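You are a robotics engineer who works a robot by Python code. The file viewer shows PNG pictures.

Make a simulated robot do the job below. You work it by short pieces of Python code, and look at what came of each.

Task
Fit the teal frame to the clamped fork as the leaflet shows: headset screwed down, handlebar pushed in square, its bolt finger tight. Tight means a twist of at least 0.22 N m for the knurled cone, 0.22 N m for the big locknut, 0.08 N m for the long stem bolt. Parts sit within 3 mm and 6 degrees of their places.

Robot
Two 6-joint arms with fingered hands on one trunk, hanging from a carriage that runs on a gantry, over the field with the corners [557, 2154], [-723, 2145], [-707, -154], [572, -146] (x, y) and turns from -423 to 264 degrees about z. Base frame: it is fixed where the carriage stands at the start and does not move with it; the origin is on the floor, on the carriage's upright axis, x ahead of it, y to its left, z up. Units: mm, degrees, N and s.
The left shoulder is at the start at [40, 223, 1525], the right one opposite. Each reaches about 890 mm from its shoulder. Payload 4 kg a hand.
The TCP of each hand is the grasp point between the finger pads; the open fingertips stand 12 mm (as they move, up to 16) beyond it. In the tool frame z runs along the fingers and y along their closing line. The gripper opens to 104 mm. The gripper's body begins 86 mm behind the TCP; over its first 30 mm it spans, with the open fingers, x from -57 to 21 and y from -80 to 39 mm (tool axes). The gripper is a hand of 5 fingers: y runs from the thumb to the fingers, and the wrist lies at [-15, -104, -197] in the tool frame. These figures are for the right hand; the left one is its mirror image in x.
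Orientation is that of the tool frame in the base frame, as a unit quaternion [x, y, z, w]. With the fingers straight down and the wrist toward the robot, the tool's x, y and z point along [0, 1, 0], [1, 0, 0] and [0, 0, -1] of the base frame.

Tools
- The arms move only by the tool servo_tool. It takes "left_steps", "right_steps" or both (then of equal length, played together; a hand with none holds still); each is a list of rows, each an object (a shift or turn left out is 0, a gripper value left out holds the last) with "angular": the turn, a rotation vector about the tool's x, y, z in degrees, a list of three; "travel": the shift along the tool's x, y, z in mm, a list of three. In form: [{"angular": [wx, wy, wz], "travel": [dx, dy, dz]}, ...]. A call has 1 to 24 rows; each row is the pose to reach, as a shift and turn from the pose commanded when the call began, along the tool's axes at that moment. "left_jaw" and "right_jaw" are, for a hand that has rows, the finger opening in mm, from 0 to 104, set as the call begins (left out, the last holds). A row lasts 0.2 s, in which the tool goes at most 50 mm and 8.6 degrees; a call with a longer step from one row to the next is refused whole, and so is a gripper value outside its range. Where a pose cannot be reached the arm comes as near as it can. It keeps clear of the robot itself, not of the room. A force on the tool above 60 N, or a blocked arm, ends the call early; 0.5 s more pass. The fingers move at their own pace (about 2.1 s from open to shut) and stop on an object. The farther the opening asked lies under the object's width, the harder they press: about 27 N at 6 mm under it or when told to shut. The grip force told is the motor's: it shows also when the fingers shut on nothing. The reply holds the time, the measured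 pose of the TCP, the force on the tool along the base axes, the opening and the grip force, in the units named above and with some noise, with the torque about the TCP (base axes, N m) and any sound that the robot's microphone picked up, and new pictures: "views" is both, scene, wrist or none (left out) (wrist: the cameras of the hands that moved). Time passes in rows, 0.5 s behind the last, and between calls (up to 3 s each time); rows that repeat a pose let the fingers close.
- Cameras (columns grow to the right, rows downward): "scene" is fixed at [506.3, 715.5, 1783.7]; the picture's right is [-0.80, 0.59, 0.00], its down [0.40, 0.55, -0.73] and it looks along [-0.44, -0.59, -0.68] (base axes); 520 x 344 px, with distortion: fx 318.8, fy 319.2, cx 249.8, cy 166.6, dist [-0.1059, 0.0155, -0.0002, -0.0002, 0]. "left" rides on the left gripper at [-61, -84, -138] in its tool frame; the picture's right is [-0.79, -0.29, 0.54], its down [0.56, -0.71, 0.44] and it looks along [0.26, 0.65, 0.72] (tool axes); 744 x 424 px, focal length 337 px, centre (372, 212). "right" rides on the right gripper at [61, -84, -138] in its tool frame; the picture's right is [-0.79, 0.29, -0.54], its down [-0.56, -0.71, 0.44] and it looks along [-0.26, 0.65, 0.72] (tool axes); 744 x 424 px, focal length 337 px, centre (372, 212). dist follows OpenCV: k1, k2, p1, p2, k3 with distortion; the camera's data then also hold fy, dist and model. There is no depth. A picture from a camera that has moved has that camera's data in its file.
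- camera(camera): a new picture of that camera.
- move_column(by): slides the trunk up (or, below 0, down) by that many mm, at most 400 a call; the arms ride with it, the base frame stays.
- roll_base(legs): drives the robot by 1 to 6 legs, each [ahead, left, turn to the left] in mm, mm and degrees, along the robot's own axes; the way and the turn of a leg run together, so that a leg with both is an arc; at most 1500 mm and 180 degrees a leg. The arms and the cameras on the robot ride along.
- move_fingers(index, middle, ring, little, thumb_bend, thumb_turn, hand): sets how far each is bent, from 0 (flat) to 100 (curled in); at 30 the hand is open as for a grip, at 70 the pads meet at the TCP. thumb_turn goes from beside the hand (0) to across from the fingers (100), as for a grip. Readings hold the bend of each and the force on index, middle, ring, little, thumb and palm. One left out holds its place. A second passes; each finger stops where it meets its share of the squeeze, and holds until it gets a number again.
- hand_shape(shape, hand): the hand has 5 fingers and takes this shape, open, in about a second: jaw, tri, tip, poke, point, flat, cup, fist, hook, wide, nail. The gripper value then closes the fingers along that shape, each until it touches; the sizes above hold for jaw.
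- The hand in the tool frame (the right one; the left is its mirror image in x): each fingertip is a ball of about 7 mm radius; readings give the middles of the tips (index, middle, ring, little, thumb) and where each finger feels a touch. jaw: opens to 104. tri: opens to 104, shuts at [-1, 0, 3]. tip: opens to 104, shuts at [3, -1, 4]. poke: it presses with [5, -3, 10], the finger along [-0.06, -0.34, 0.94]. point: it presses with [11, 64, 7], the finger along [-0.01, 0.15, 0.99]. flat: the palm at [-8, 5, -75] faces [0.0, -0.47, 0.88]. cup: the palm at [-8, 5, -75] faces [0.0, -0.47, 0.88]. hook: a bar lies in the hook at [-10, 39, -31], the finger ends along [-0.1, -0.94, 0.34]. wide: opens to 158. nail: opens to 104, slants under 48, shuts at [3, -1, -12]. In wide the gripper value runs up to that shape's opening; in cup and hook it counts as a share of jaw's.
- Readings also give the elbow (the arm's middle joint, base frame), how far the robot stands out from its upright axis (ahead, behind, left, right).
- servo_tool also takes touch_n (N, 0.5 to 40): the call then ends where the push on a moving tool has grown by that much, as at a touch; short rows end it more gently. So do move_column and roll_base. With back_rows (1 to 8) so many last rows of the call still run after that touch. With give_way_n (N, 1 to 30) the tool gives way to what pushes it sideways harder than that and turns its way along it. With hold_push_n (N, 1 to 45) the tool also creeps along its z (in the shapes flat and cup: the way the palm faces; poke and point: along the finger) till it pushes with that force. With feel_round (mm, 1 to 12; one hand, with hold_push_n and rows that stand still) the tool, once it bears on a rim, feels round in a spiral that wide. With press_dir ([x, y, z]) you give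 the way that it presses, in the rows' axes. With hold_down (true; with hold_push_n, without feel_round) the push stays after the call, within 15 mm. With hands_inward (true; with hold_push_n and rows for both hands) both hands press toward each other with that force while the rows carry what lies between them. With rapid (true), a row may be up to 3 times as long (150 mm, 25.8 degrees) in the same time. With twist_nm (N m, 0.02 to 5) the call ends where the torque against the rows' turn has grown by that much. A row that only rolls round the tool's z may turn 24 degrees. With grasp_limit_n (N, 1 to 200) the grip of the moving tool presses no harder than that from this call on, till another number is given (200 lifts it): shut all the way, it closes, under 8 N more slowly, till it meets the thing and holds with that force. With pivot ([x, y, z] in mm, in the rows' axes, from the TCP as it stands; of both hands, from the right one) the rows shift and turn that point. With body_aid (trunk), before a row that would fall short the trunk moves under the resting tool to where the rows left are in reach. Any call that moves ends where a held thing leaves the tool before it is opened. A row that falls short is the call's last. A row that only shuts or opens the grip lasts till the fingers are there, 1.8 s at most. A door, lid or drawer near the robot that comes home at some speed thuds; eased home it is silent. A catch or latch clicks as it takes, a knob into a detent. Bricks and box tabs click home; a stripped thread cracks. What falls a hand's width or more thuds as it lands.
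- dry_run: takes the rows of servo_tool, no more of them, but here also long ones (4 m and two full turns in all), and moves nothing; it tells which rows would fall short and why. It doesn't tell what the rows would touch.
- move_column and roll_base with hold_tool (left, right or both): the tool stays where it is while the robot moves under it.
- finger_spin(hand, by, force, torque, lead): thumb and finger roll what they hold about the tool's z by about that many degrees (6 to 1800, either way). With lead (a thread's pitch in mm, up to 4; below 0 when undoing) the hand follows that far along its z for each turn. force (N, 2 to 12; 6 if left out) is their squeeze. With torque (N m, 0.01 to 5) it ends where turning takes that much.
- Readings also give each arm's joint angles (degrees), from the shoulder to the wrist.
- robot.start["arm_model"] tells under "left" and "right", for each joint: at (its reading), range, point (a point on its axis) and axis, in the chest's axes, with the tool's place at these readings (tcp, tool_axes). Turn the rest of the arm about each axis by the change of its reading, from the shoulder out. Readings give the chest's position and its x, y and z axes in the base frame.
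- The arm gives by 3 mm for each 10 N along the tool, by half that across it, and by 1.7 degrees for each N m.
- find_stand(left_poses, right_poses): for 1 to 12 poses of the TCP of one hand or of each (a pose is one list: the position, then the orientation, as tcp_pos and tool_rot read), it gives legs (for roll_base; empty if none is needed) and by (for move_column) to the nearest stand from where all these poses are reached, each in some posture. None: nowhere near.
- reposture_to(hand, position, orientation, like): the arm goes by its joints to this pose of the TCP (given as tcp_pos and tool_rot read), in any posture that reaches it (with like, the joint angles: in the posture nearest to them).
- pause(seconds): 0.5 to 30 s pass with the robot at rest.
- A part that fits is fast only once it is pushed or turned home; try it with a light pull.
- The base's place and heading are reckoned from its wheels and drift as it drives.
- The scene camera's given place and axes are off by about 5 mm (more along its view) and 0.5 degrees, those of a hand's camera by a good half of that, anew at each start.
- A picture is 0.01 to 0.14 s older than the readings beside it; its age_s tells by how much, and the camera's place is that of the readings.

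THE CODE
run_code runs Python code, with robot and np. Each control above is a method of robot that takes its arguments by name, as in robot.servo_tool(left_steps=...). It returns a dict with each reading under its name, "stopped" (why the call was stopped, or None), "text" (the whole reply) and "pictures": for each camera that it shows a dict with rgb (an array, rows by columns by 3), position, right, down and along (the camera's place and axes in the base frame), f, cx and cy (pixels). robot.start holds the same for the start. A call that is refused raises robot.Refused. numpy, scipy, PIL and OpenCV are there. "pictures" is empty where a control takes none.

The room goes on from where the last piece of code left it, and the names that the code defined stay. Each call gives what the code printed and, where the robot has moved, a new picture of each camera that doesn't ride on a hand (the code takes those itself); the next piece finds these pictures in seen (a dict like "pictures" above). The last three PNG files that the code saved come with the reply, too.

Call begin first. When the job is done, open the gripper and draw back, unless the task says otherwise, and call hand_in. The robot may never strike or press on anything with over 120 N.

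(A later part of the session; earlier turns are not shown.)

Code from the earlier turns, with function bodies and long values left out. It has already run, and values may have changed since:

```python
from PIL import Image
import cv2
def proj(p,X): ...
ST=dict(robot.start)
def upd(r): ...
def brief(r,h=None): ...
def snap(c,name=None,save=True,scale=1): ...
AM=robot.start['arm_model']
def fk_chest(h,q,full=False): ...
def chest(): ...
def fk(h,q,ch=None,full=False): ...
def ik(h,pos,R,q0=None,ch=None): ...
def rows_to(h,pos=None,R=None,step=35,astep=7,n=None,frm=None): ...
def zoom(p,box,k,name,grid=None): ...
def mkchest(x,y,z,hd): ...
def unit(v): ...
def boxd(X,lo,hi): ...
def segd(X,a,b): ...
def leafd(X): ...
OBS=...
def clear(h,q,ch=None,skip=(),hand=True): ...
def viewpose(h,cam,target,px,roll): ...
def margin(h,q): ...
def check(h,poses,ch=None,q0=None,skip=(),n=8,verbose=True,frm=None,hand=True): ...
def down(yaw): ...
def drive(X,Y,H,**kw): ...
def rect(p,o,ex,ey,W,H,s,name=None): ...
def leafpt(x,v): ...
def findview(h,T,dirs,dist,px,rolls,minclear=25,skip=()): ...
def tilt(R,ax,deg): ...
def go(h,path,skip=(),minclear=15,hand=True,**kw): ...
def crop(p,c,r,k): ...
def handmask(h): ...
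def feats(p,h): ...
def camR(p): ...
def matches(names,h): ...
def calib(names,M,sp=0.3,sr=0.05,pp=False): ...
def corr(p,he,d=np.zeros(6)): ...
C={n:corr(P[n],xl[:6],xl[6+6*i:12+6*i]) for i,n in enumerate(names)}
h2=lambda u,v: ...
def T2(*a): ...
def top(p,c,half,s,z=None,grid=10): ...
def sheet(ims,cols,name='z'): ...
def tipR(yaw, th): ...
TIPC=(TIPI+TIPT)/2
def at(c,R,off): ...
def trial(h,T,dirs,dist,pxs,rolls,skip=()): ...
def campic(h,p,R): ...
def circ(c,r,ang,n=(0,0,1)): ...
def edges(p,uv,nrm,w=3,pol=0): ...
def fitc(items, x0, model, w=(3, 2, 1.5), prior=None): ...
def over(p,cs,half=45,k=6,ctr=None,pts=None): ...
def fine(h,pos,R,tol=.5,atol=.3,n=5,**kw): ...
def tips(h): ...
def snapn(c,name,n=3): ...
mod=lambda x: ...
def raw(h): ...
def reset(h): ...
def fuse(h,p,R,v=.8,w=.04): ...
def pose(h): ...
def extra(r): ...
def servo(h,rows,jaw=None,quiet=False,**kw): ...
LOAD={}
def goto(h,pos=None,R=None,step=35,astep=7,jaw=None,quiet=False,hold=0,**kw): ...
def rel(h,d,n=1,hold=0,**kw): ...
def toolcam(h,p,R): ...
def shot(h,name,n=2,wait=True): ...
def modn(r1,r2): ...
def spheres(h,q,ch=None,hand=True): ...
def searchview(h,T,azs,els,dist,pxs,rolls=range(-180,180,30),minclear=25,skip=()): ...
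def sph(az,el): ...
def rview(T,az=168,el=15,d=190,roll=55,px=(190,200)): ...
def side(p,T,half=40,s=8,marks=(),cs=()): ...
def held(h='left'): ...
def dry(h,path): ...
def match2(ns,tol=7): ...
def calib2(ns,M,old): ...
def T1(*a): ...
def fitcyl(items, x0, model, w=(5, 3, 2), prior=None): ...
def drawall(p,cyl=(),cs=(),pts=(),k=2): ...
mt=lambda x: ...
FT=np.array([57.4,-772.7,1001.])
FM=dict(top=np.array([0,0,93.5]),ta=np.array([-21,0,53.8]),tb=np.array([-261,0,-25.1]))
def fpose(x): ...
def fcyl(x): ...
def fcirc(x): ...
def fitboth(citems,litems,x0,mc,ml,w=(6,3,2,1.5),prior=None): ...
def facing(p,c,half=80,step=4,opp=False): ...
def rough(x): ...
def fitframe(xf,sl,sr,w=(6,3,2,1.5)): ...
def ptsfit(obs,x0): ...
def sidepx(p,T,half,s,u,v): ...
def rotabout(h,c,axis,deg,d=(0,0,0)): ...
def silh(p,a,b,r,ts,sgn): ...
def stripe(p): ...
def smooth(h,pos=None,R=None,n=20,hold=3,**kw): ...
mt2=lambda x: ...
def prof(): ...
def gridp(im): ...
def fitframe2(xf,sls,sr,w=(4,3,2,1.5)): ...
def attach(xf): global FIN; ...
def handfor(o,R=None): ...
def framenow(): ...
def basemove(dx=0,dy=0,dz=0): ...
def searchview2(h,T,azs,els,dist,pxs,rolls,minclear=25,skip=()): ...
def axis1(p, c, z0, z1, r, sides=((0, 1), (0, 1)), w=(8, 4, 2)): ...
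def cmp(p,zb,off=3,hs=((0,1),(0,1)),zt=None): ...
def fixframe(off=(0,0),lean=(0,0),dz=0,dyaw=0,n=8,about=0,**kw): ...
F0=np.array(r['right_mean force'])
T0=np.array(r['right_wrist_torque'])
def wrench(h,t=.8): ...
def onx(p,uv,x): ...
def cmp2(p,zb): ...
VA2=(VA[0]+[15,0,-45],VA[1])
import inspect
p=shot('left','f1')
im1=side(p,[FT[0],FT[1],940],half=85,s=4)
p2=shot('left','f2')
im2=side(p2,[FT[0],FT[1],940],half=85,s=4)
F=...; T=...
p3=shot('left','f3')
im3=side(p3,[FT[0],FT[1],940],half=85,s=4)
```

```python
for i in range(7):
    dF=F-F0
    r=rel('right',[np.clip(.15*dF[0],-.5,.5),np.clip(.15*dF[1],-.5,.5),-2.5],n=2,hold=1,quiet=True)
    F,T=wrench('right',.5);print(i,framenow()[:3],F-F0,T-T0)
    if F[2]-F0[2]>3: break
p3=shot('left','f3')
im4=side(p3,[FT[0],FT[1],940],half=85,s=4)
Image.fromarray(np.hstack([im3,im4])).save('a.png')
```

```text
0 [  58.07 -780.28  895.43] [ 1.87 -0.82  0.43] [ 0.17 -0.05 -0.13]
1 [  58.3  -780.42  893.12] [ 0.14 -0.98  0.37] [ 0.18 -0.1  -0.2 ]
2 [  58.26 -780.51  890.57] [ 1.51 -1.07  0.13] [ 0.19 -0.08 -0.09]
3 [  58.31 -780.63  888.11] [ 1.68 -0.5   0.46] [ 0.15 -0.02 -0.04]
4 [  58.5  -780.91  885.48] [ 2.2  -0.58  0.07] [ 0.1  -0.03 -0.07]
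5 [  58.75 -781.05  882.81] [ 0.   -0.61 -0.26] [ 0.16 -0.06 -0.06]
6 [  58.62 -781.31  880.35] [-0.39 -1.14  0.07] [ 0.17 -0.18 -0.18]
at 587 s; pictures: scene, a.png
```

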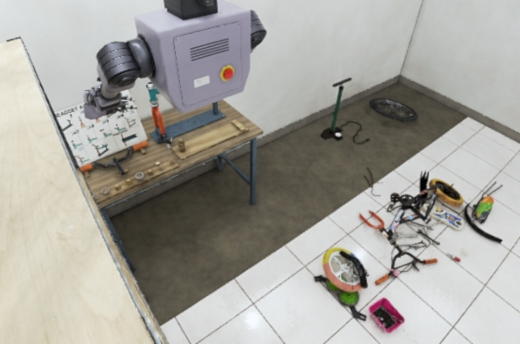

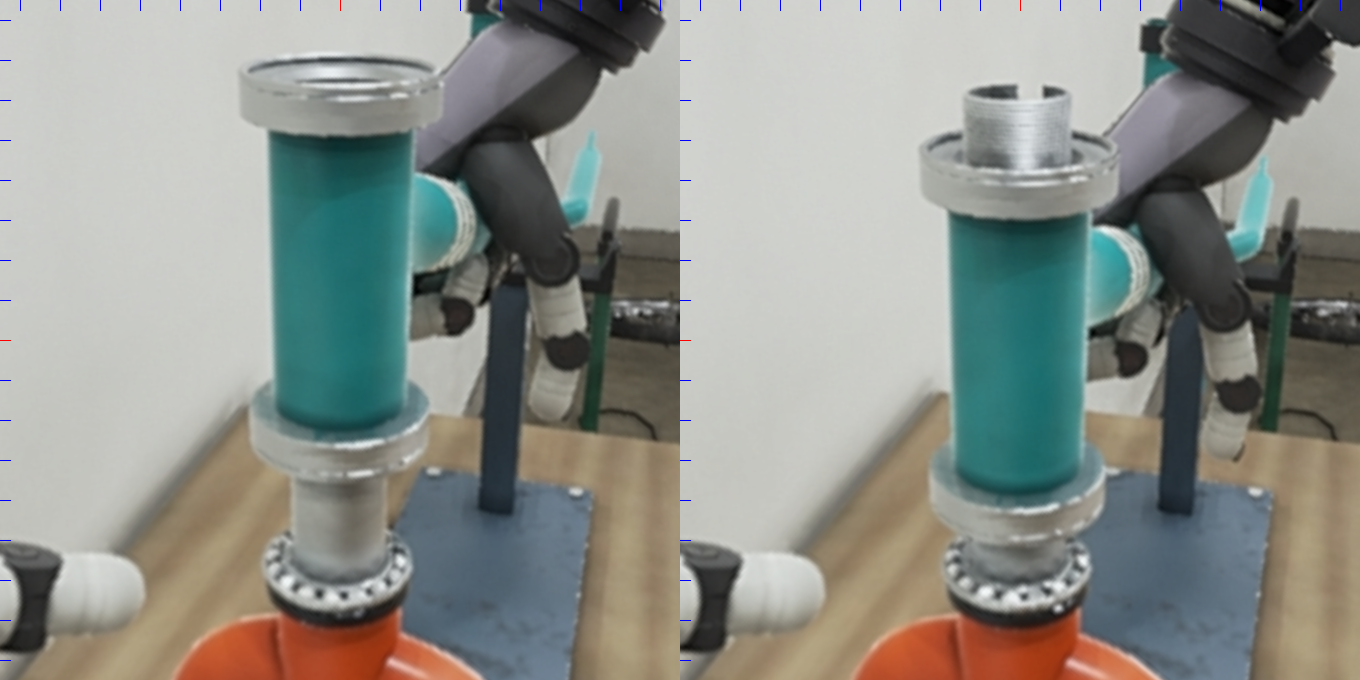

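```python
for i in range(12):
    dF=F-F0
    r=rel('right',[np.clip(.1*dF[0],-.3,.3),np.clip(.1*dF[1],-.3,.3),-1.7],n=2,hold=1,quiet=True)
    F,T=wrench('right',.5);print(i,framenow()[:3],F-F0,T-T0)
    if F[2]-F0[2]>5: break
p3=shot('left','f3')
im5=side(p3,[FT[0],FT[1],940],half=85,s=4)
Image.fromarray(np.hstack([im4,im5])).save('a.png')
Image.fromarray(p3['rgb']).save('b.png')
```

```text
0 [  58.47 -781.43  878.65] [-1.95 -1.    0.66] [ 0.17 -0.25 -0.12]
1 [  58.27 -781.37  876.9 ] [-1.47 -1.14  0.01] [ 0.18 -0.27 -0.17]
2 [  58.14 -781.52  875.01] [ 0.07 -0.64  0.06] [ 0.16 -0.15 -0.17]
3 [  58.14 -781.69  873.32] [-0.18 -0.69 -0.09] [ 0.23 -0.16 -0.17]
4 [  58.2  -781.69  871.54] [ 1.22 -0.96  0.38] [ 0.18 -0.11 -0.18]
5 [  58.16 -781.8   869.81] [ 2.58 -1.08  1.1 ] [ 0.21 -0.05 -0.17]
6 [  58.42 -781.83  868.06] [ 0.51 -1.13  0.21] [ 0.22 -0.11 -0.2 ]
7 [  58.42 -781.87  866.44] [-1.53 -1.29  0.2 ] [ 0.2  -0.15 -0.19]
8 [  58.31 -781.87  864.93] [ 0.6  -0.78  0.35] [ 0.17 -0.13 -0.17]
9 [  58.35 -781.77  863.34] [-1.23 -1.24 -0.22] [ 0.2  -0.18 -0.17]
10 [  58.24 -781.82  861.69] [-0.42 -1.28 -0.02] [ 0.2  -0.19 -0.15]
11 [  58.31 -781.73  859.98] [-0.34 -0.52  0.03] [ 0.19 -0.11 -0.15]
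at 603 s; pictures: scene, a.png, b.png
```

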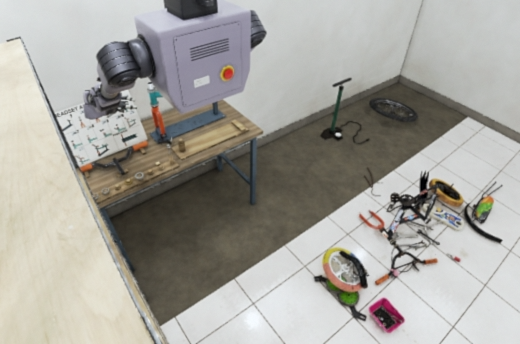

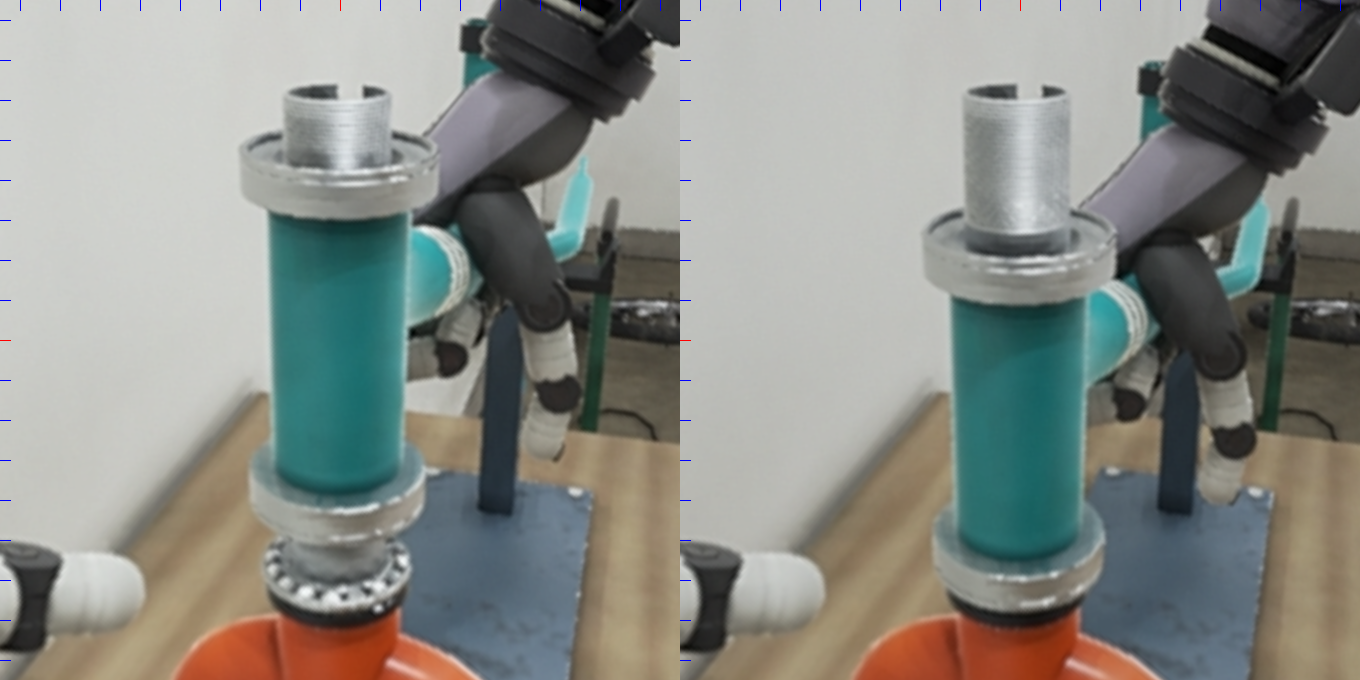

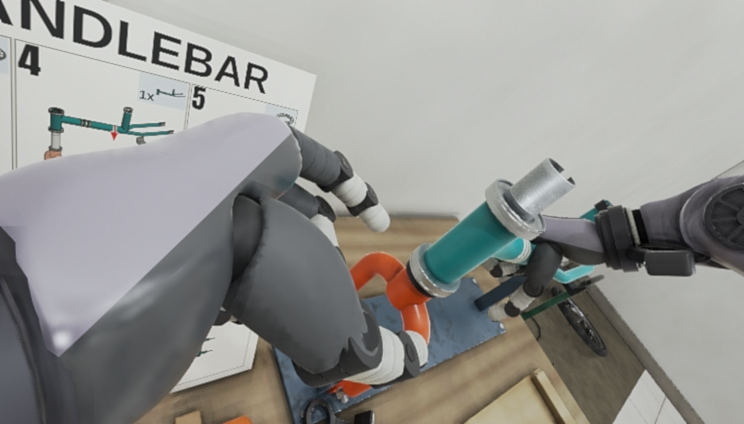

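```python
for i in range(10):
    dF=F-F0
    r=rel('right',[np.clip(.1*dF[0],-.3,.3),np.clip(.1*dF[1],-.3,.3),-1.0],n=2,hold=1,quiet=True)
    F,T=wrench('right',.5);print(i,framenow()[:3],F-F0,T-T0)
    if F[2]-F0[2]>5: break
p3=shot('left','f3')
im6=side(p3,[FT[0],FT[1],940],half=85,s=4)
Image.fromarray(np.hstack([im5,im6])).save('a.png')
```

```text
0 [  58.26 -781.58  859.08] [1.21 1.06 3.28] [ 0.06 -0.12 -0.23]
1 [  58.37 -781.7   858.1 ] [1.56 2.78 4.29] [-0.06 -0.14 -0.29]
   >> ['heard: snap']
2 [  58.49 -781.68  857.22] [1.83 3.7  5.57] [-0.11 -0.15 -0.3 ]
at 607 s; pictures: scene, a.png
```

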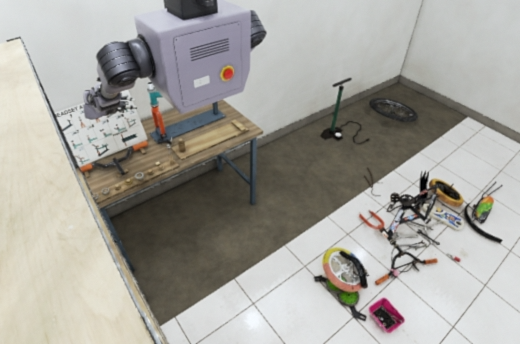

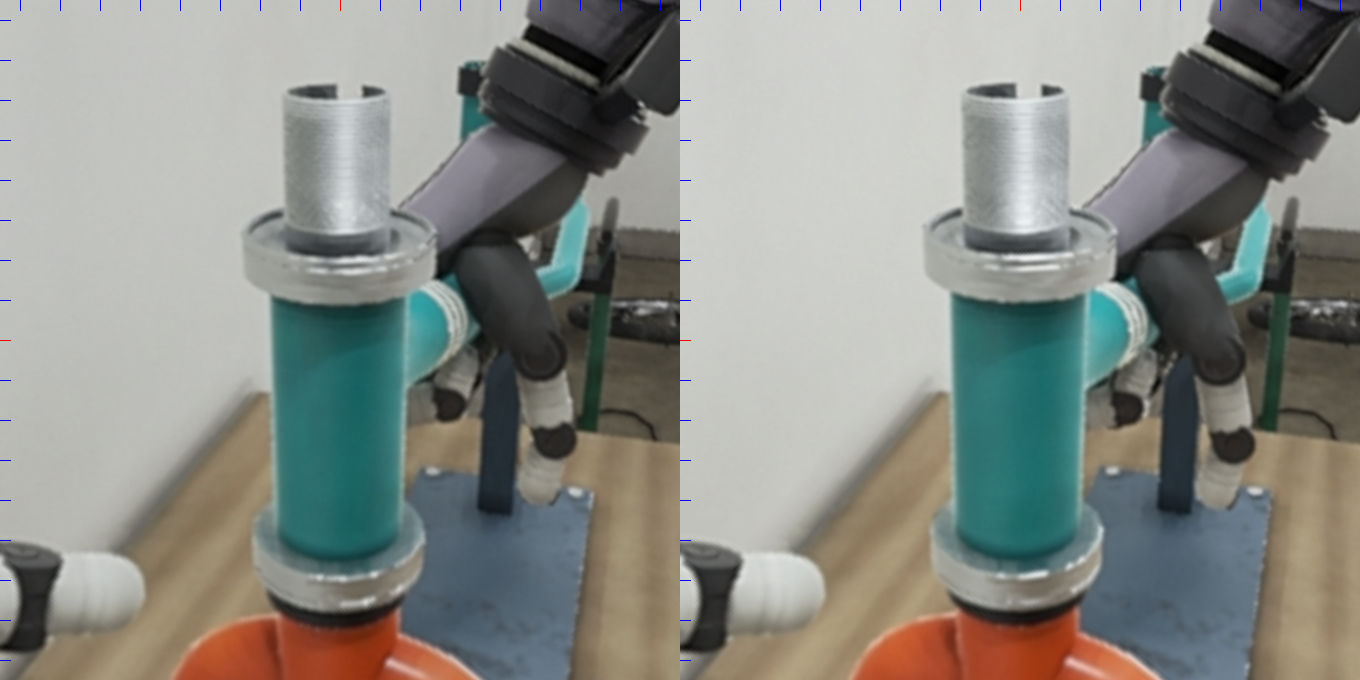

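```python
r=rel('right',[0.3,0.8,-1.0],n=2,hold=1,quiet=True)
F,T=wrench('right',.5);print(F,T)
print({k:v for k,v in ST.items() if 'right' in k and ('bend' in k or 'finger' in k or 'tips' in k)} if isinstance(ST,dict) else type(ST))
print(tips('right'))
print(pose('right'))
```

```text
[ 0.7   3.65 -0.14] [-0.05 -0.86 -0.3 ]
{'right_finger_gap': 43.9, 'right_bend': [96.0, 92.0, 94.0, 89.0, 41.0, 98.0], 'right_finger forces': [7.3, 2.4, 11.7, 12.3, 1.1, 22.9], 'right_fingertips': [[6.5, -12.1, -51.3], [-10.6, -4.8, -45.2], [-25.5, -20.2, -51.7], [-40.1, -20.4, -44.9], [2.5, -33.7, 3.6]]}
[[ -78.   -764.43  872.18]
 [ -93.22 -771.98  862.46]
 [-110.6  -759.83  869.66]
 [-124.21 -759.68  861.05]
 [ -78.26 -732.46  822.44]]
(array([ -76.9 , -766.25,  819.11]), array([[ 0.99,  0.13,  0.12],
       [ 0.1 , -0.97,  0.21],
       [ 0.14, -0.19, -0.97]]))
at 608 s; pictures: scene
```

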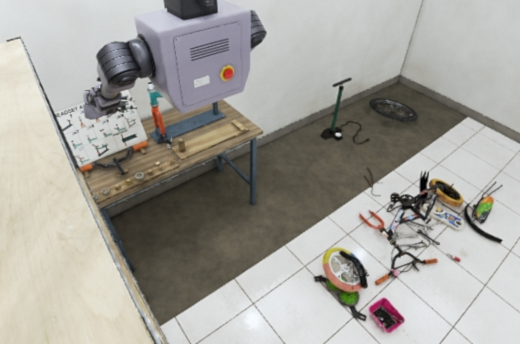

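```python
for b in (85,72,58,46):
    r=upd(robot.move_fingers(hand='right',index=b,middle=b,ring=b,little=b,thumb_bend=40))
    print(b,r['right_ft_force'],r['right_finger forces'],r['right_bend'],r['stopped']);extra(r)
LOAD['right']=0
print(tips('right'))
p3=shot('left','f3')
im6=side(p3,[FT[0],FT[1],900],half=110,s=3)
Image.fromarray(im6).save('a.png')
```

```text
85 [-1.9, 0.4, 0.5] [0.1, 0.0, 0.0, 1.8, 3.8, 3.1] [89.0, 85.0, 86.0, 86.0, 43.0, 98.0] None
72 [-2.0, 1.9, 2.5] [0.0, 0.0, 0.0, 0.0, 5.1, 3.9] [80.0, 77.0, 74.0, 76.0, 58.0, 98.0] None
58 [-1.5, 0.3, 1.9] [0.1, 0.0, 0.0, 0.1, 1.6, 1.6] [57.0, 57.0, 57.0, 57.0, 41.0, 98.0] None
46 [-0.5, 0.5, 0.8] [0.0, 0.0, 0.0, 0.0, 2.6, 2.2] [46.0, 46.0, 46.0, 45.0, 33.0, 98.0] None
[[ -62.29 -802.48  809.24]
 [ -80.79 -803.3   806.44]
 [-100.81 -806.66  808.26]
 [-123.56 -812.8   815.65]
 [ -84.41 -710.53  828.63]]
at 614 s; pictures: scene, a.png
```

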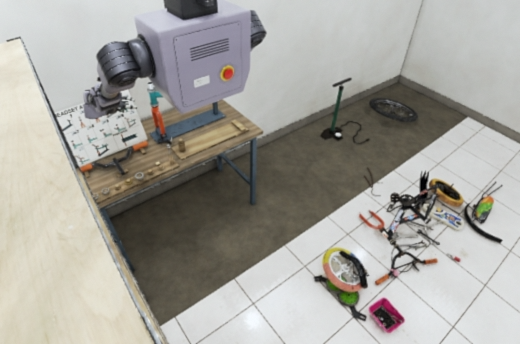

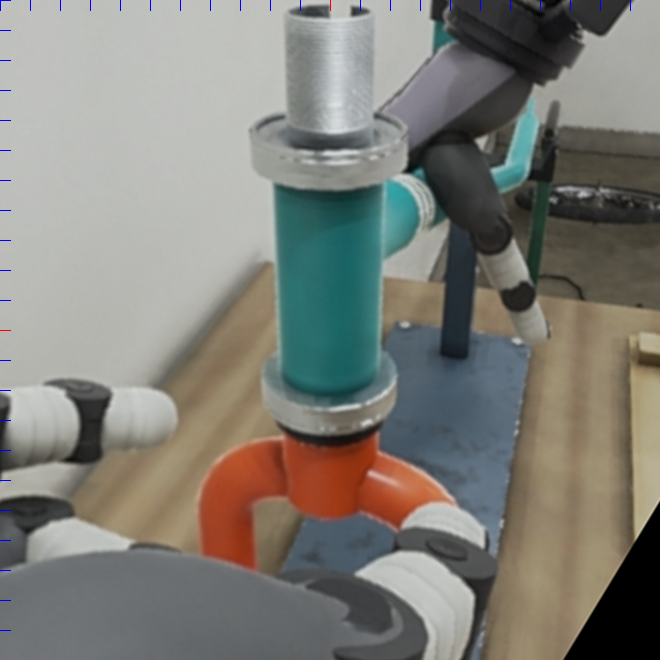

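```python
reset('right')
r=rel('right',[1,2,12],n=4,hold=1)
r=rel('right',[3,0,35],n=6,hold=1,touch_n=4)
r=rel('right',[5,0,60],n=6,hold=1,touch_n=4)
p3=shot('left','f3')
im6=side(p3,[FT[0],FT[1],920],half=110,s=3)
pr=shot('right','f4')
Image.fromarray(im6).save('a.png');Image.fromarray(pr['rgb']).save('b.png')
```

```text
t 614.8 stopped: stopped in row 3 (right hand): the held thing left the tool; the commanded pose is now the measured one
  right [-78.9, -766.1, 825.7] [0.991, 0.06, 0.063, -0.102] F [0.6, -0.7, -1.2] T [0.03, 0.0, 0.0] gap 80.6 gf 0.8 ff [0.1, 0.1, 0.1, 0.0, 0.0, 0.2] J [40.3, -5.6, 0.0, 33.9, 5.4, -49.0, -3.9]
   est [ -78.9 -766.1  825.7]
   >> ['stopped in row 3 (right hand): the held thing left the tool; the commanded pose is now the measured one']
t 617.3 stopped: None
  right [-75.9, -766.7, 861.7] [0.991, 0.06, 0.062, -0.102] F [0.1, 0.1, -0.4] T [0.0, 0.0, 0.0] gap 80.6 gf 0.1 ff [0.0, 0.0, 0.0, 0.0, 0.0, 0.0] J [36.5, -6.4, 0.0, 47.3, 3.8, -58.5, -2.6]
   est [ -75.9  -766.45  861.28]
t 620.1 stopped: None
  right [-69.9, -765.8, 919.7] [0.991, 0.06, 0.062, -0.102] F [0.6, -0.5, -0.2] T [-0.01, 0.02, 0.0] gap 80.6 gf 0.0 ff [0.1, 0.1, 0.0, 0.0, 0.0, 0.0] J [34.7, -7.6, 0.0, 61.1, 2.1, -70.5, -1.3]
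   est [ -70.45 -766.16  920.57]
at 621 s; pictures: scene, a.png, b.png
```

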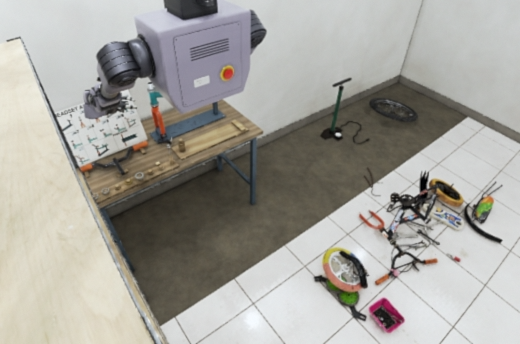

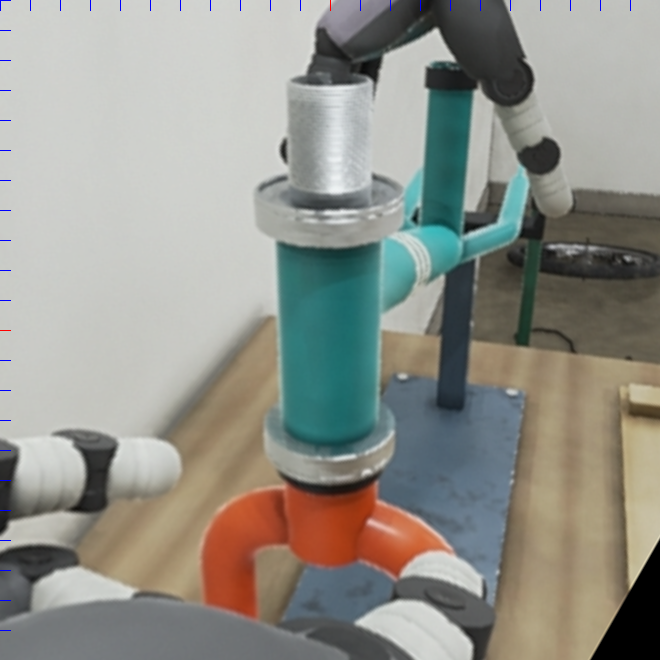

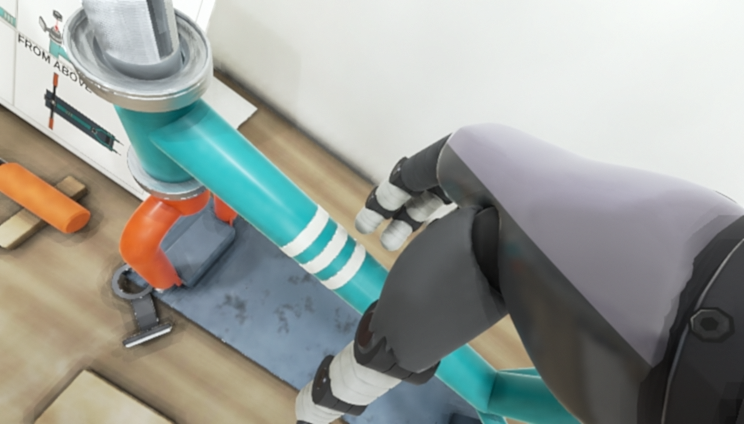

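```python
seen_=set()
for k,v in OBS.items():
    try:
        s=inspect.getsource(v)
        if s not in seen_: print(k,':',s); seen_.add(s)
    except Exception as e: print(k,'no src')
print(AM['left']['range'],AM['right']['range'])
print(ST['trunk travel left (down, up)'],ST['robot x, y, heading'],ST['chest position'])
```

```text
shelf : OBS['shelf']=lambda X:boxd(X,[525,-290,0],[1000,800,1520])

bench :      'bench':lambda X:boxd(X,[-465,-1010,0],[560,-460,668]),

wall :      'wall':lambda X:boxd(X,[-3000,-3000,0],[3000,-1030,3000]),

leaf : OBS['leaf']=lambda X:leafd(np.atleast_2d(X)-[5,-5,-5])

fork : OBS['fork']=lambda X:np.minimum(segd(X,[57,-771,870],[57,-771,992])-14,boxd(X,[42,-825,660],[72,-717,872]))

frame : OBS['frame']=lambda X:np.minimum(segd(X,FT+[0,0,10],FT+[0,0,125])-26,segd(X,FT+[0,0,90],FT+[-300,0,10])-60)

bolt :      'bolt':lambda X:segd(X,[108,-505,670],[108,-505,801])-10,

rest : OBS['rest']=lambda X:boxd(X,[-335,-840,660],[-298,-708,858])

bar : OBS['bar']=lambda X:np.minimum(np.minimum(segd(X,[354,-575,690],[354,-690,690])-13,segd(X,[290,-665,690],[420,-665,690])-12),boxd(X,[175,-740,660],[530,-690,704]))

parts : OBS['parts']=lambda X:boxd(X,[90,-540,660],[555,-475,694])

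[[-66.0, 170.0], [-23.0, 147.0], [0.0, 0.0], [2.0, 144.0], [-164.0, 164.0], [-115.0, 115.0], [-172.0, 172.0]] [[-66.0, 170.0], [-23.0, 147.0], [0.0, 0.0], [2.0, 144.0], [-164.0, 164.0], [-115.0, 115.0], [-172.0, 172.0]]
[-573.0, 227.0] [96.8, -128.1, -89.6] [90.7, -133.3, 1401.3]
at 621 s; pictures: none, as the robot has not moved
```

```python
print(FM)
OBS['frame']=lambda X:np.minimum(np.minimum(segd(X,[57.4,-773,875],[57.4,-773,945])-25,segd(X,[57,-773,930],[-180,-775,850])-17),np.minimum(segd(X,[-170,-775,850],[-190,-775,965])-20,boxd(X,[-345,-825,825],[-180,-725,870])))
r=rel('right',[0,10,90],n=6,hold=1)
pr=shot('right','f5');pl=C['f3']
cs=[]
im=pl['rgb'].copy()
for a,b in [([57,-773,930],[-180,-775,850]),([-170,-775,850],[-190,-775,965])]:
    for q_,im_ in ((pl,im),):
        u=proj(q_,np.array([a,b],float)).astype(int);cv2.line(im_,tuple(u[0]),tuple(u[1]),(255,0,0),1)
Image.fromarray(im).save('a.png');Image.fromarray(pr['rgb']).save('b.png')
```

```text
{'top': array([ 0. ,  0. , 93.5]), 'ta': array([-21. ,   0. ,  52.7]), 'tb': array([-261. ,    0. ,  -23.8])}
t 623.0 stopped: None
  right [-70.5, -758.6, 1010.7] [0.991, 0.06, 0.063, -0.102] F [-0.4, 0.7, 0.4] T [-0.01, -0.02, 0.02] gap 80.6 gf 0.0 ff [0.0, 0.0, 0.0, 0.0, 0.1, 0.1] J [35.5, -8.8, 0.0, 76.2, 0.9, -86.4, -0.3]
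   est [ -70.4  -756.77 1010.47]
at 623 s; pictures: scene, a.png, b.png
```

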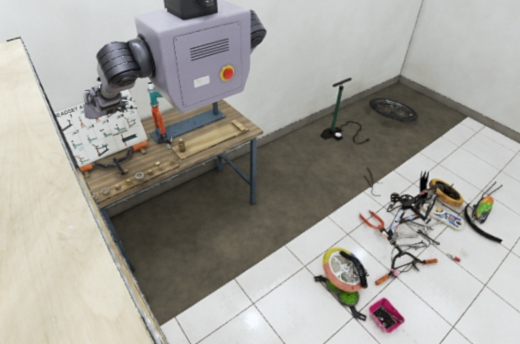

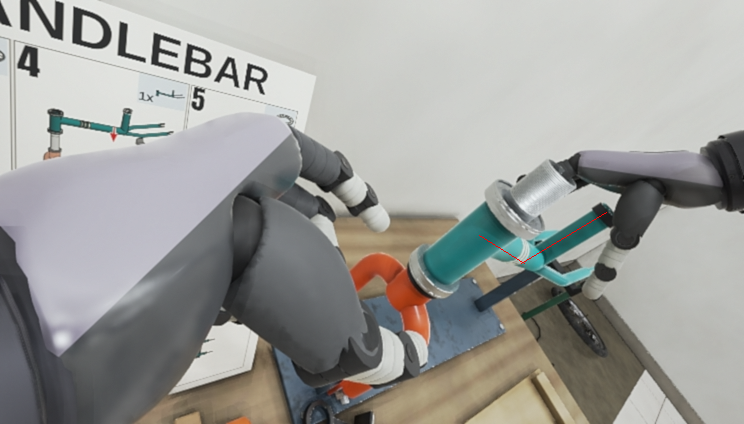

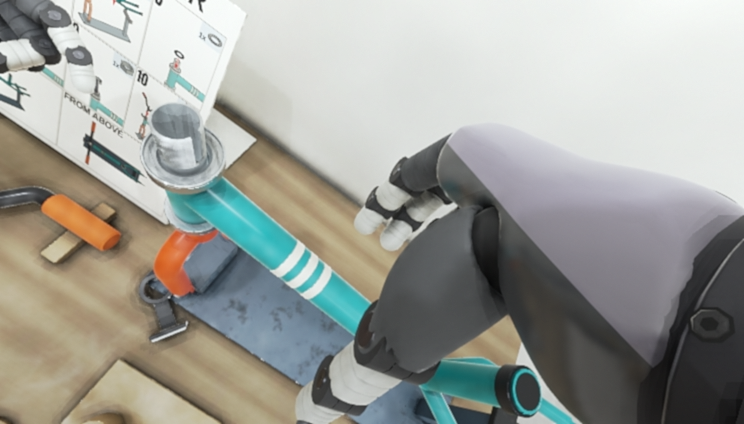

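```python
upd(robot.hand_shape(shape='fist',hand='right'))
p0,R0=pose('right')
r=go('right',[(p0+[0,20,40],R0),(np.array([-400,-720,1030.]),R0)],minclear=25)
pr=shot('right','f6')
Image.fromarray(pr['rgb']).save('b.png')
Image.fromarray(top(pr,[-290,-776,850],110,4)).save('a.png')
```

```text
check right err 0.0 margin 13 dq 7 clear (71, 'frame', 'f4') q [ 37.  32.   0.  68.  41. -85. -15.]
t 628.4 stopped: None
  right [-400.0, -717.3, 1029.3] [0.991, 0.06, 0.063, -0.102] F [0.6, 0.6, 0.4] T [0.0, 0.02, -0.01] gap 0.0 gf 0.0 ff [0.0, 0.0, 0.1, 0.0, 0.0, 0.0] J [37.5, 32.4, 0.0, 67.0, 41.3, -84.9, -15.0]
at 629 s; pictures: scene, b.png, a.png
```

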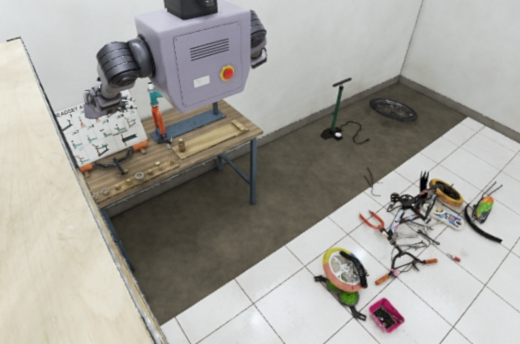

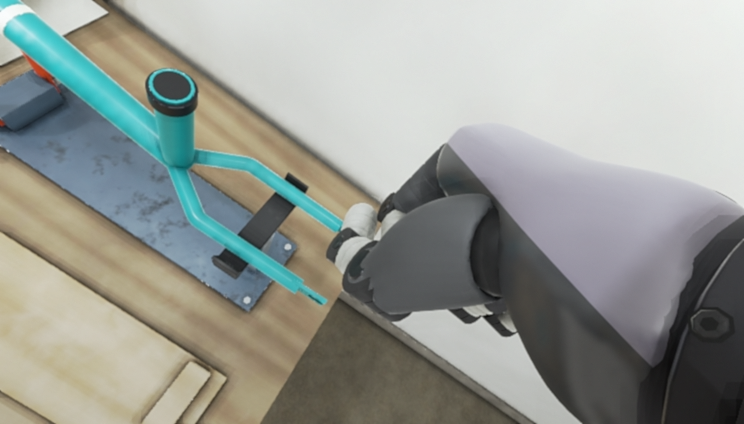

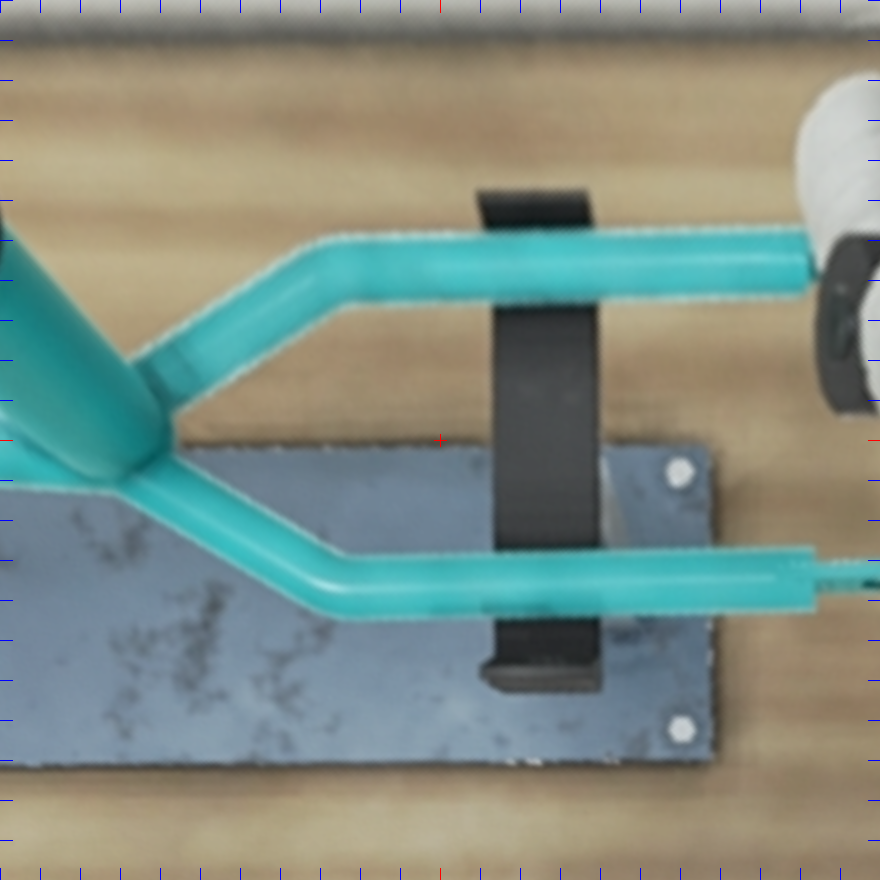

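```python
print(list(C.keys()))
cb=np.array([524,-505.5,680.5])
for bx in (-78,0,97,180):
  for cz in (1250,1330,1400):
    ch=mkchest(bx-6,-134,cz,-90)
    for yaw,th in ((-90,0),(-70,0),(-50,0),(-70,10)):
        p,R=at(cb,tipR(yaw,th),TIPC)
        q,e=ik('left',p,R,[10,30,0,80,0,-60,0],ch)
        if e<1: print(bx,cz,yaw,th,q.round(),round(margin('left',q)),clear('left',q,ch,skip=('bench','parts')))
```

```text
['l5', 'lf2', 'lg0', 'lg1', 'lg2', 's1', 's2', 's3', 's4', 's5', 's6', 's7', 's8', 'a1', 'a2', 'a3', 'a4', 'a5', 'a6', 'r1', 'b1', 'r2', 'b2', 'r3', 'b3', 'r4', 'b4', 'r5', 'b5', 'r6', 'r7', 'c1', 'c2', 'c3', 'd1', 'r8', 'd2', 'r9', 'd3', 'r10', 'd4', 'r11', 'r12', 'f1', 'f2', 'f3', 'f4', 'f5', 'f6', 'f7', 'f8', 'g1', 'g2', 'g3', 'h1', 'h2', 'h3', 'h4', 'h5', 'h6', 'h7', 'h8', 'h9', 'h10', 'h11', 'h12', 'h13', 'h14', 'i1', 'i2', 'i3', 'i4', 'i5', 'j1', 'j2', 'j3', 'j4', 'j5', 'j6', 'j7', 'k1', 'k2', 'm1', 'm2', 'm3', 'm4', 't', 'n1', 'n2', 'n3', 'n4', 'n5', 'n6', 'n7', 'n8', 'o1', 'o2', 'p1', 'p2', 'p3']
-78 1250 -90 0 [-16.  49.   0.  78.  54. -28.  -4.] 50 (-9, 'shelf', 'fore')
-78 1250 -70 0 [-17.  43.   0.  80.  22. -32.  37.] 49 (21, 'shelf', 'fore')
-78 1250 -50 0 [-14.  39.   0.  80.   5. -44.  62.] 52 (53, 'shelf', 'fore')
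-78 1250 -70 10 [-17.  47.   0.  78.  44. -27.  26.] 49 (-7, 'shelf', 'fore')
-78 1330 -90 0 [ -2.  39.   0.  56.  66. -27. -31.] 54 (12, 'shelf', 'fore')
-78 1330 -70 0 [ -5.  34.   0.  59.  26. -23.  20.] 57 (41, 'shelf', 'fore')
-78 1330 -50 0 [ -4.  30.   0.  58.  -3. -30.  59.] 53 (72, 'shelf', 'fore')
-78 1330 -70 10 [ -3.  38.   0.  56.  56. -24.  -1.] 54 (13, 'shelf', 'fore')
-78 1400 -70 0 [ 19.  30.   0.  19.  74. -13. -42.] 17 (54, 'shelf', 'fore')
0 1250 -90 0 [-21.  42.   0.  90.  33. -32.  14.] 45 (-29, 'shelf', 'fore')
0 1250 -70 0 [-20.  36.   0.  91.   9. -39.  45.] 46 (5, 'shelf', 'fore')
0 1250 -50 0 [-16.  30.   0.  90.  -5. -52.  65.] 50 (39, 'shelf', 'fore')
0 1250 -70 10 [-22.  41.   0.  89.  24. -32.  42.] 44 (-26, 'shelf', 'fore')
0 1330 -90 0 [-11.  32.   0.  72.  39. -26.  -5.] 55 (-9, 'shelf', 'fore')
0 1330 -70 0 [-11.  27.   0.  71.   6. -28.  37.] 50 (22, 'shelf', 'fore')
0 1330 -50 0 [ -9.  23.   0.  69. -13. -38.  66.] 46 (55, 'shelf', 'fore')
0 1330 -70 10 [-12.  31.   0.  71.  29. -25.  25.] 54 (-7, 'shelf', 'fore')
0 1400 -90 0 [  2.  28.   0.  49.  59. -20. -35.] 47 (11, 'shelf', 'fore')
0 1400 -70 0 [  0.  22.   0.  46.   6. -13.  29.] 44 (40, 'shelf', 'fore')
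0 1400 -50 0 [  1.  19.   0.  42. -30. -20.  78.] 40 (70, 'shelf', 'fore')
0 1400 -70 10 [  1.  26.   0.  48.  48. -17.  -3.] 46 (11, 'shelf', 'fore')
97 1250 -90 0 [-21.  29.   0. 100.  15. -41.  20.] 44 (-41, 'shelf', 'fore')
97 1250 -70 0 [-20.  22.   0.  99.  -4. -48.  43.] 45 (-4, 'shelf', 'fore')
97 1250 -50 0 [-16.  16.   0.  97. -18. -59.  62.] 39 (33, 'shelf', 'fore')
97 1250 -70 10 [-22.  28.   0. 100.   8. -41.  46.] 44 (-37, 'shelf', 'fore')
97 1330 -90 0 [-15.  22.   0.  83.  17. -31.   9.] 45 (-25, 'shelf', 'fore')
97 1330 -70 0 [-14.  16.   0.  80. -10. -34.  43.] 39 (8, 'shelf', 'fore')
97 1330 -50 0 [-12.  12.   0.  78. -25. -44.  68.] 35 (42, 'shelf', 'fore')
97 1330 -70 10 [-16.  21.   0.  81.   7. -30.  38.] 44 (-23, 'shelf', 'fore')
97 1400 -90 0 [ -7.  17.   0.  63.  23. -20.  -3.] 40 (-10, 'shelf', 'fore')
97 1400 -70 0 [ -7.  13.   0.  57. -21. -19.  51.] 36 (19, 'shelf', 'fore')
97 1400 -50 0 [ -5.  11.   0.  54. -38. -30.  82.] 34 (51, 'shelf', 'fore')
97 1400 -70 10 [ -7.  16.   0.  60.  10. -17.  30.] 39 (-9, 'shelf', 'fore')
180 1250 -90 0 [-20.  14.   0. 106.   4. -48.  16.] 37 (-42, 'shelf', 'fore')
180 1250 -70 0 [-19.   7.   0. 103. -16. -52.  38.] 30 (-3, 'shelf', 'fore')
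180 1250 -50 0 [-15.   1.   0.  99. -31. -60.  59.] 24 (34, 'shelf', 'fore')
180 1250 -70 10 [-21.  13.   0. 105.  -3. -48.  41.] 36 (-37, 'shelf', 'fore')
180 1330 -90 0 [-16.  10.   0.  88.   2. -34.  13.] 33 (-32, 'shelf', 'fore')
180 1330 -70 0 [-15.   5.   0.  84. -22. -37.  45.] 28 (2, 'shelf', 'fore')
180 1330 -50 0 [-12.   2.   0.  80. -37. -47.  69.] 25 (36, 'shelf', 'fore')
180 1330 -70 10 [-17.  10.   0.  86.  -6. -33.  41.] 33 (-30, 'shelf', 'fore')
180 1400 -90 0 [ -9.   8.   0.  68.   2. -21.  10.] 31 (-21, 'shelf', 'fore')
180 1400 -70 0 [ -9.   5.   0.  62. -35. -23.  60.] 28 (7, 'shelf', 'fore')
180 1400 -50 0 [ -6.   2.   0.  58. -48. -35.  85.] 25 (36, 'shelf', 'fore')
180 1400 -70 10 [-10.   8.   0.  65. -12. -19.  45.] 31 (-21, 'shelf', 'fore')
at 629 s; pictures: none, as the robot has not moved
```

```python
p0,R0=pose('left');Rb=tipR(-62,0)
path=[(p0+[40,40,60],R0),(np.array([400,-600,1020.]),Rb)]
e,w,q=check('left',path)
for t in np.linspace(0,1,6):
    ch=mkchest(90.7-175*t,-133,1401-70*t,-89.6)
    print(clear('left',q,ch),clear('right',np.array(ST['right_joint angles']),ch))
```

```text
check left err 0.0 margin 17 dq 32 clear (80, 'shelf', 'upper') q [  6.  -6.   0. 115. -26. -88.  28.]
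(141, 'shelf', 'upper') (174, 'frame', 'f4')
(176, 'shelf', 'upper') (171, 'frame', 'f4')
(211, 'shelf', 'upper') (176, 'frame', 'f4')
(230, 'bolt', 'f4') (188, 'frame', 'f4')
(198, 'bolt', 'f4') (206, 'frame', 'f4')
(168, 'bolt', 'f4') (229, 'frame', 'f4')
at 629 s; pictures: none, as the robot has not moved
```

```python
r=go('left',path)
drive(-78,-132,-90)
upd(robot.move_column(by=1330-ST['chest position'][2]));upd(robot.pause(seconds=.5))
reset('left');reset('right');print(ST['chest position'],pose('left')[0],pose('right')[0])
pa=at(cb+[0,0,75],Rb,TIPC)
r=go('left',[(pa[0]+[-40,-20,80],Rb),pa],skip=('parts',),minclear=25,jaw=56)
pl=shot('left','q1')
Image.fromarray(pl['rgb']).save('b.png')
Image.fromarray(top(pl,cb+[0,0,2],50,8)).save('a.png')
```

```text
check left err 0.0 margin 17 dq 32 clear (80, 'shelf', 'upper') q [  6.  -6.   0. 115. -26. -88.  28.]
t 633.5 stopped: None
  left [400.4, -600.6, 1019.5] [0.951, 0.308, 0.002, 0.01] F [0.1, -0.6, 0.5] T [-0.04, 0.0, -0.02] gap 58.2 gf 0.1 ff [0.0, 0.0, 0.0, 0.0, 0.1, 0.1] J [6.1, -6.1, 0.0, 115.2, -26.2, -87.7, 27.6]
base [-86.9, -133.3, -90.0] None [-83.7, -135.2, 1401.6]
[-84.6, -134.3, 1328.7] [ 221.2 -604.3  949. ] [-580.7 -719.   957.8]
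check left err 0.0 margin 26 dq 10 clear (35, 'shelf', 'fore') q [-16.  41.   0.  79.  14. -35.  48.]
t 640.6 stopped: None
  left [527.4, -504.7, 761.5] [0.952, 0.307, 0.001, 0.01] F [-0.3, 0.8, -0.6] T [-0.02, -0.02, -0.03] gap 56.4 gf 0.0 ff [0.1, 0.0, 0.1, 0.0, 0.0, 0.0] J [-15.8, 41.1, 0.0, 79.4, 13.7, -35.4, 48.1]
at 641 s; pictures: scene, b.png, a.png
```

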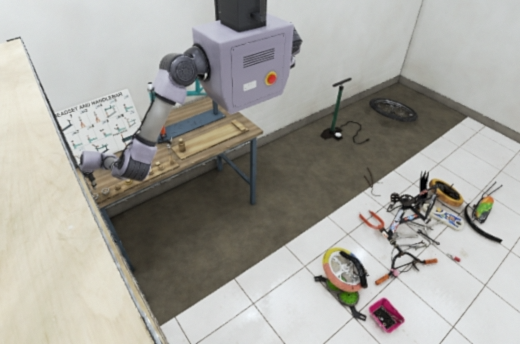

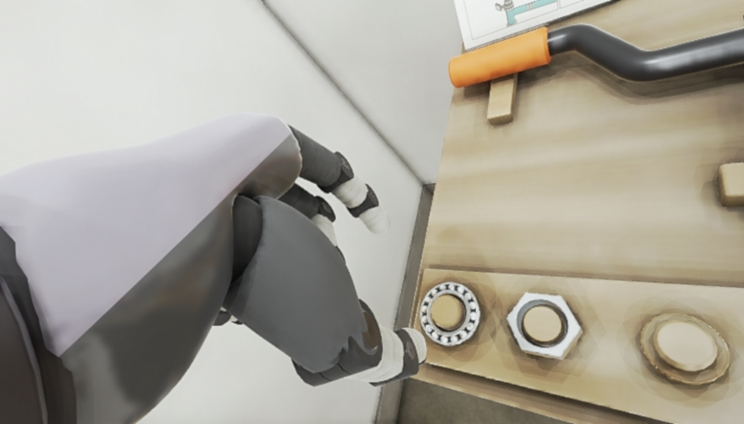

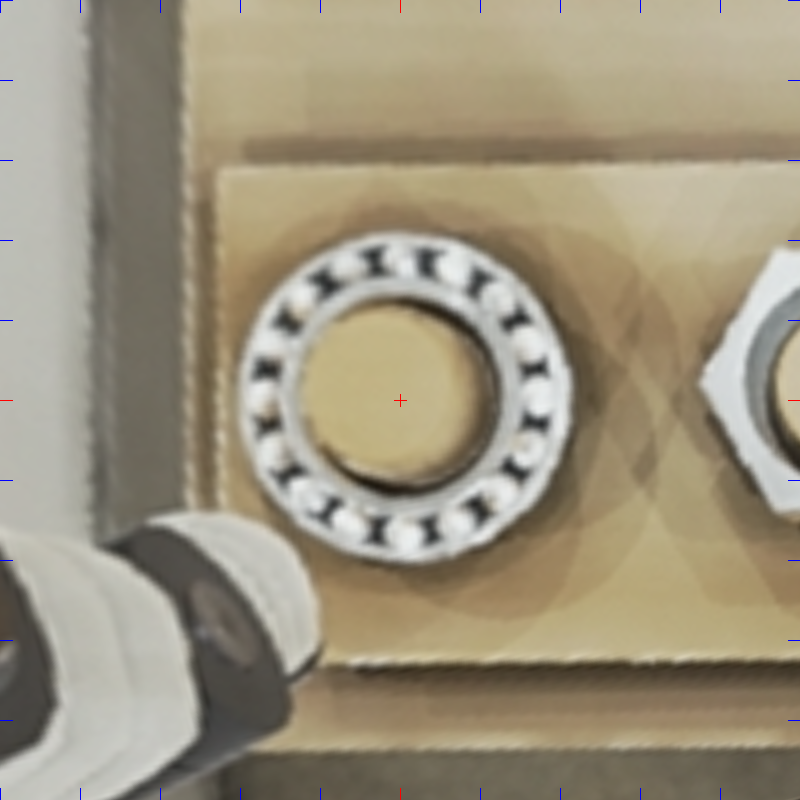

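```python
cb=np.array([523.4,-505.9,680.8])
r=goto('left',*at(cb+[0,0,20],Rb,TIPC),step=15,hold=1)
pl=shot('left','q2');ia=top(pl,cb+[0,0,2],45,7)
r=goto('left',*at(cb,Rb,TIPC),step=5,hold=1,touch_n=2)
pl=shot('left','q3');ib=top(pl,cb+[0,0,2],45,7)
print(tips('left')[[0,4]])
Image.fromarray(np.hstack([ia,ib])).save('a.png')
```

```text
t 642.4 stopped: None
  left [528.4, -502.8, 705.0] [0.952, 0.307, 0.002, 0.01] F [0.2, -0.9, 0.2] T [0.01, 0.0, -0.03] gap 56.4 gf 0.1 ff [0.0, 0.0, 0.0, 0.0, 0.0, 0.1] J [-8.4, 34.2, 0.0, 65.1, 12.1, -27.7, 40.6]
   est [ 527.55 -503.62  704.68]
t 644.4 stopped: None
  left [526.4, -505.2, 685.4] [0.952, 0.307, 0.002, 0.01] F [2.0, 0.3, -0.8] T [-0.02, -0.01, 0.01] gap 56.4 gf 0.1 ff [0.1, 0.0, 0.0, 0.0, 0.1, 0.1] J [-5.0, 31.7, 0.0, 58.8, 11.6, -24.5, 37.8]
   est [ 526.91 -504.36  684.74]
[[ 540.21 -537.14  681.82]
 [ 505.81 -474.52  680.95]]
at 645 s; pictures: scene, a.png
```

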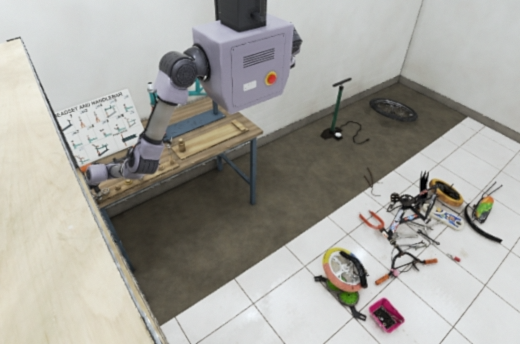

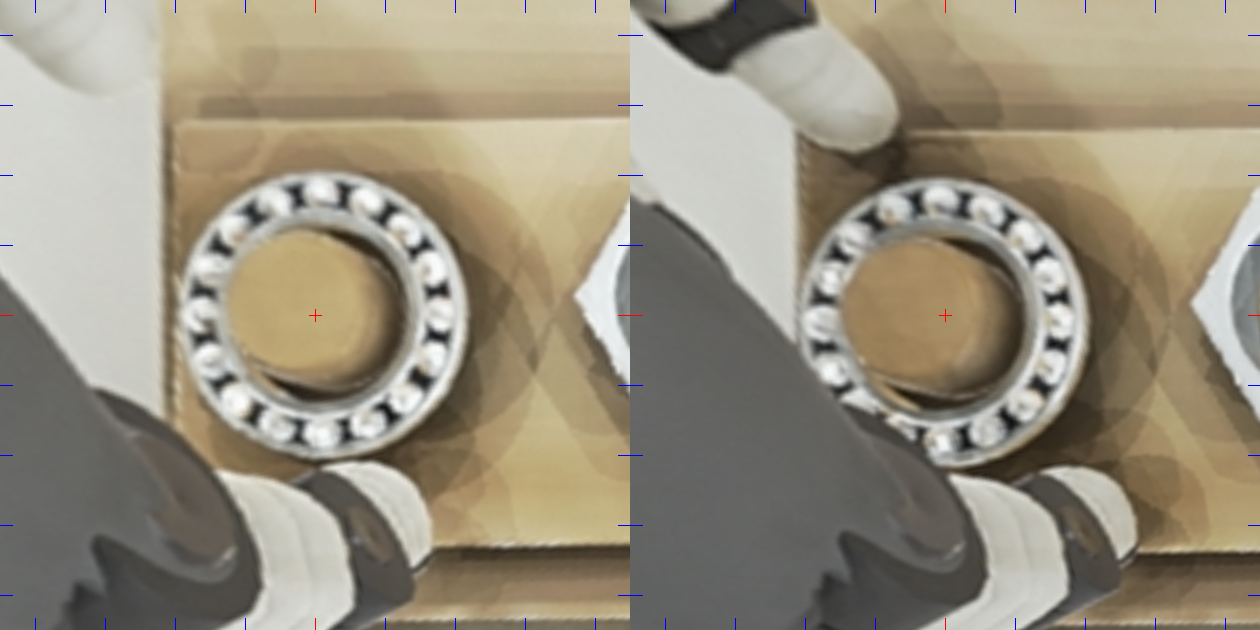

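```python
r=rel('left',[0,0,0],n=1,hold=5,jaw=25,grasp_limit_n=10)
print(tips('left')[[0,4]])
pl=shot('left','q4');ia=top(pl,cb+[0,0,2],45,7)
r=rel('left',[0,0,20],n=5,hold=1)
pl=shot('left','q5');ib=top(pl,cb+[0,0,22],45,7)
Image.fromarray(np.hstack([ia,ib])).save('a.png')
```

```text
t 647.0 stopped: None
  left [526.0, -506.9, 683.8] [0.952, 0.307, 0.002, 0.01] F [-2.2, -0.5, -0.5] T [-0.02, 0.04, 0.04] gap 28.1 gf 9.8 ff [8.0, 0.1, 0.1, 0.0, 7.6, 0.0] J [-5.0, 31.7, 0.0, 58.9, 11.3, -24.6, 38.0]
   est [ 526.95 -504.69  684.85]
[[ 532.18 -523.35  680.81]
 [ 514.04 -487.07  681.44]]
t 649.0 stopped: None
  left [527.2, -506.9, 704.4] [0.951, 0.308, 0.003, 0.01] F [0.0, -0.1, 0.0] T [0.0, 0.01, -0.05] gap 28.1 gf 10.0 ff [7.3, 0.0, 0.0, 0.1, 7.3, 0.0] J [-8.1, 33.8, 0.0, 64.9, 11.5, -27.9, 40.7]
   est [ 526.76 -505.27  704.72]
at 650 s; pictures: scene, a.png
```

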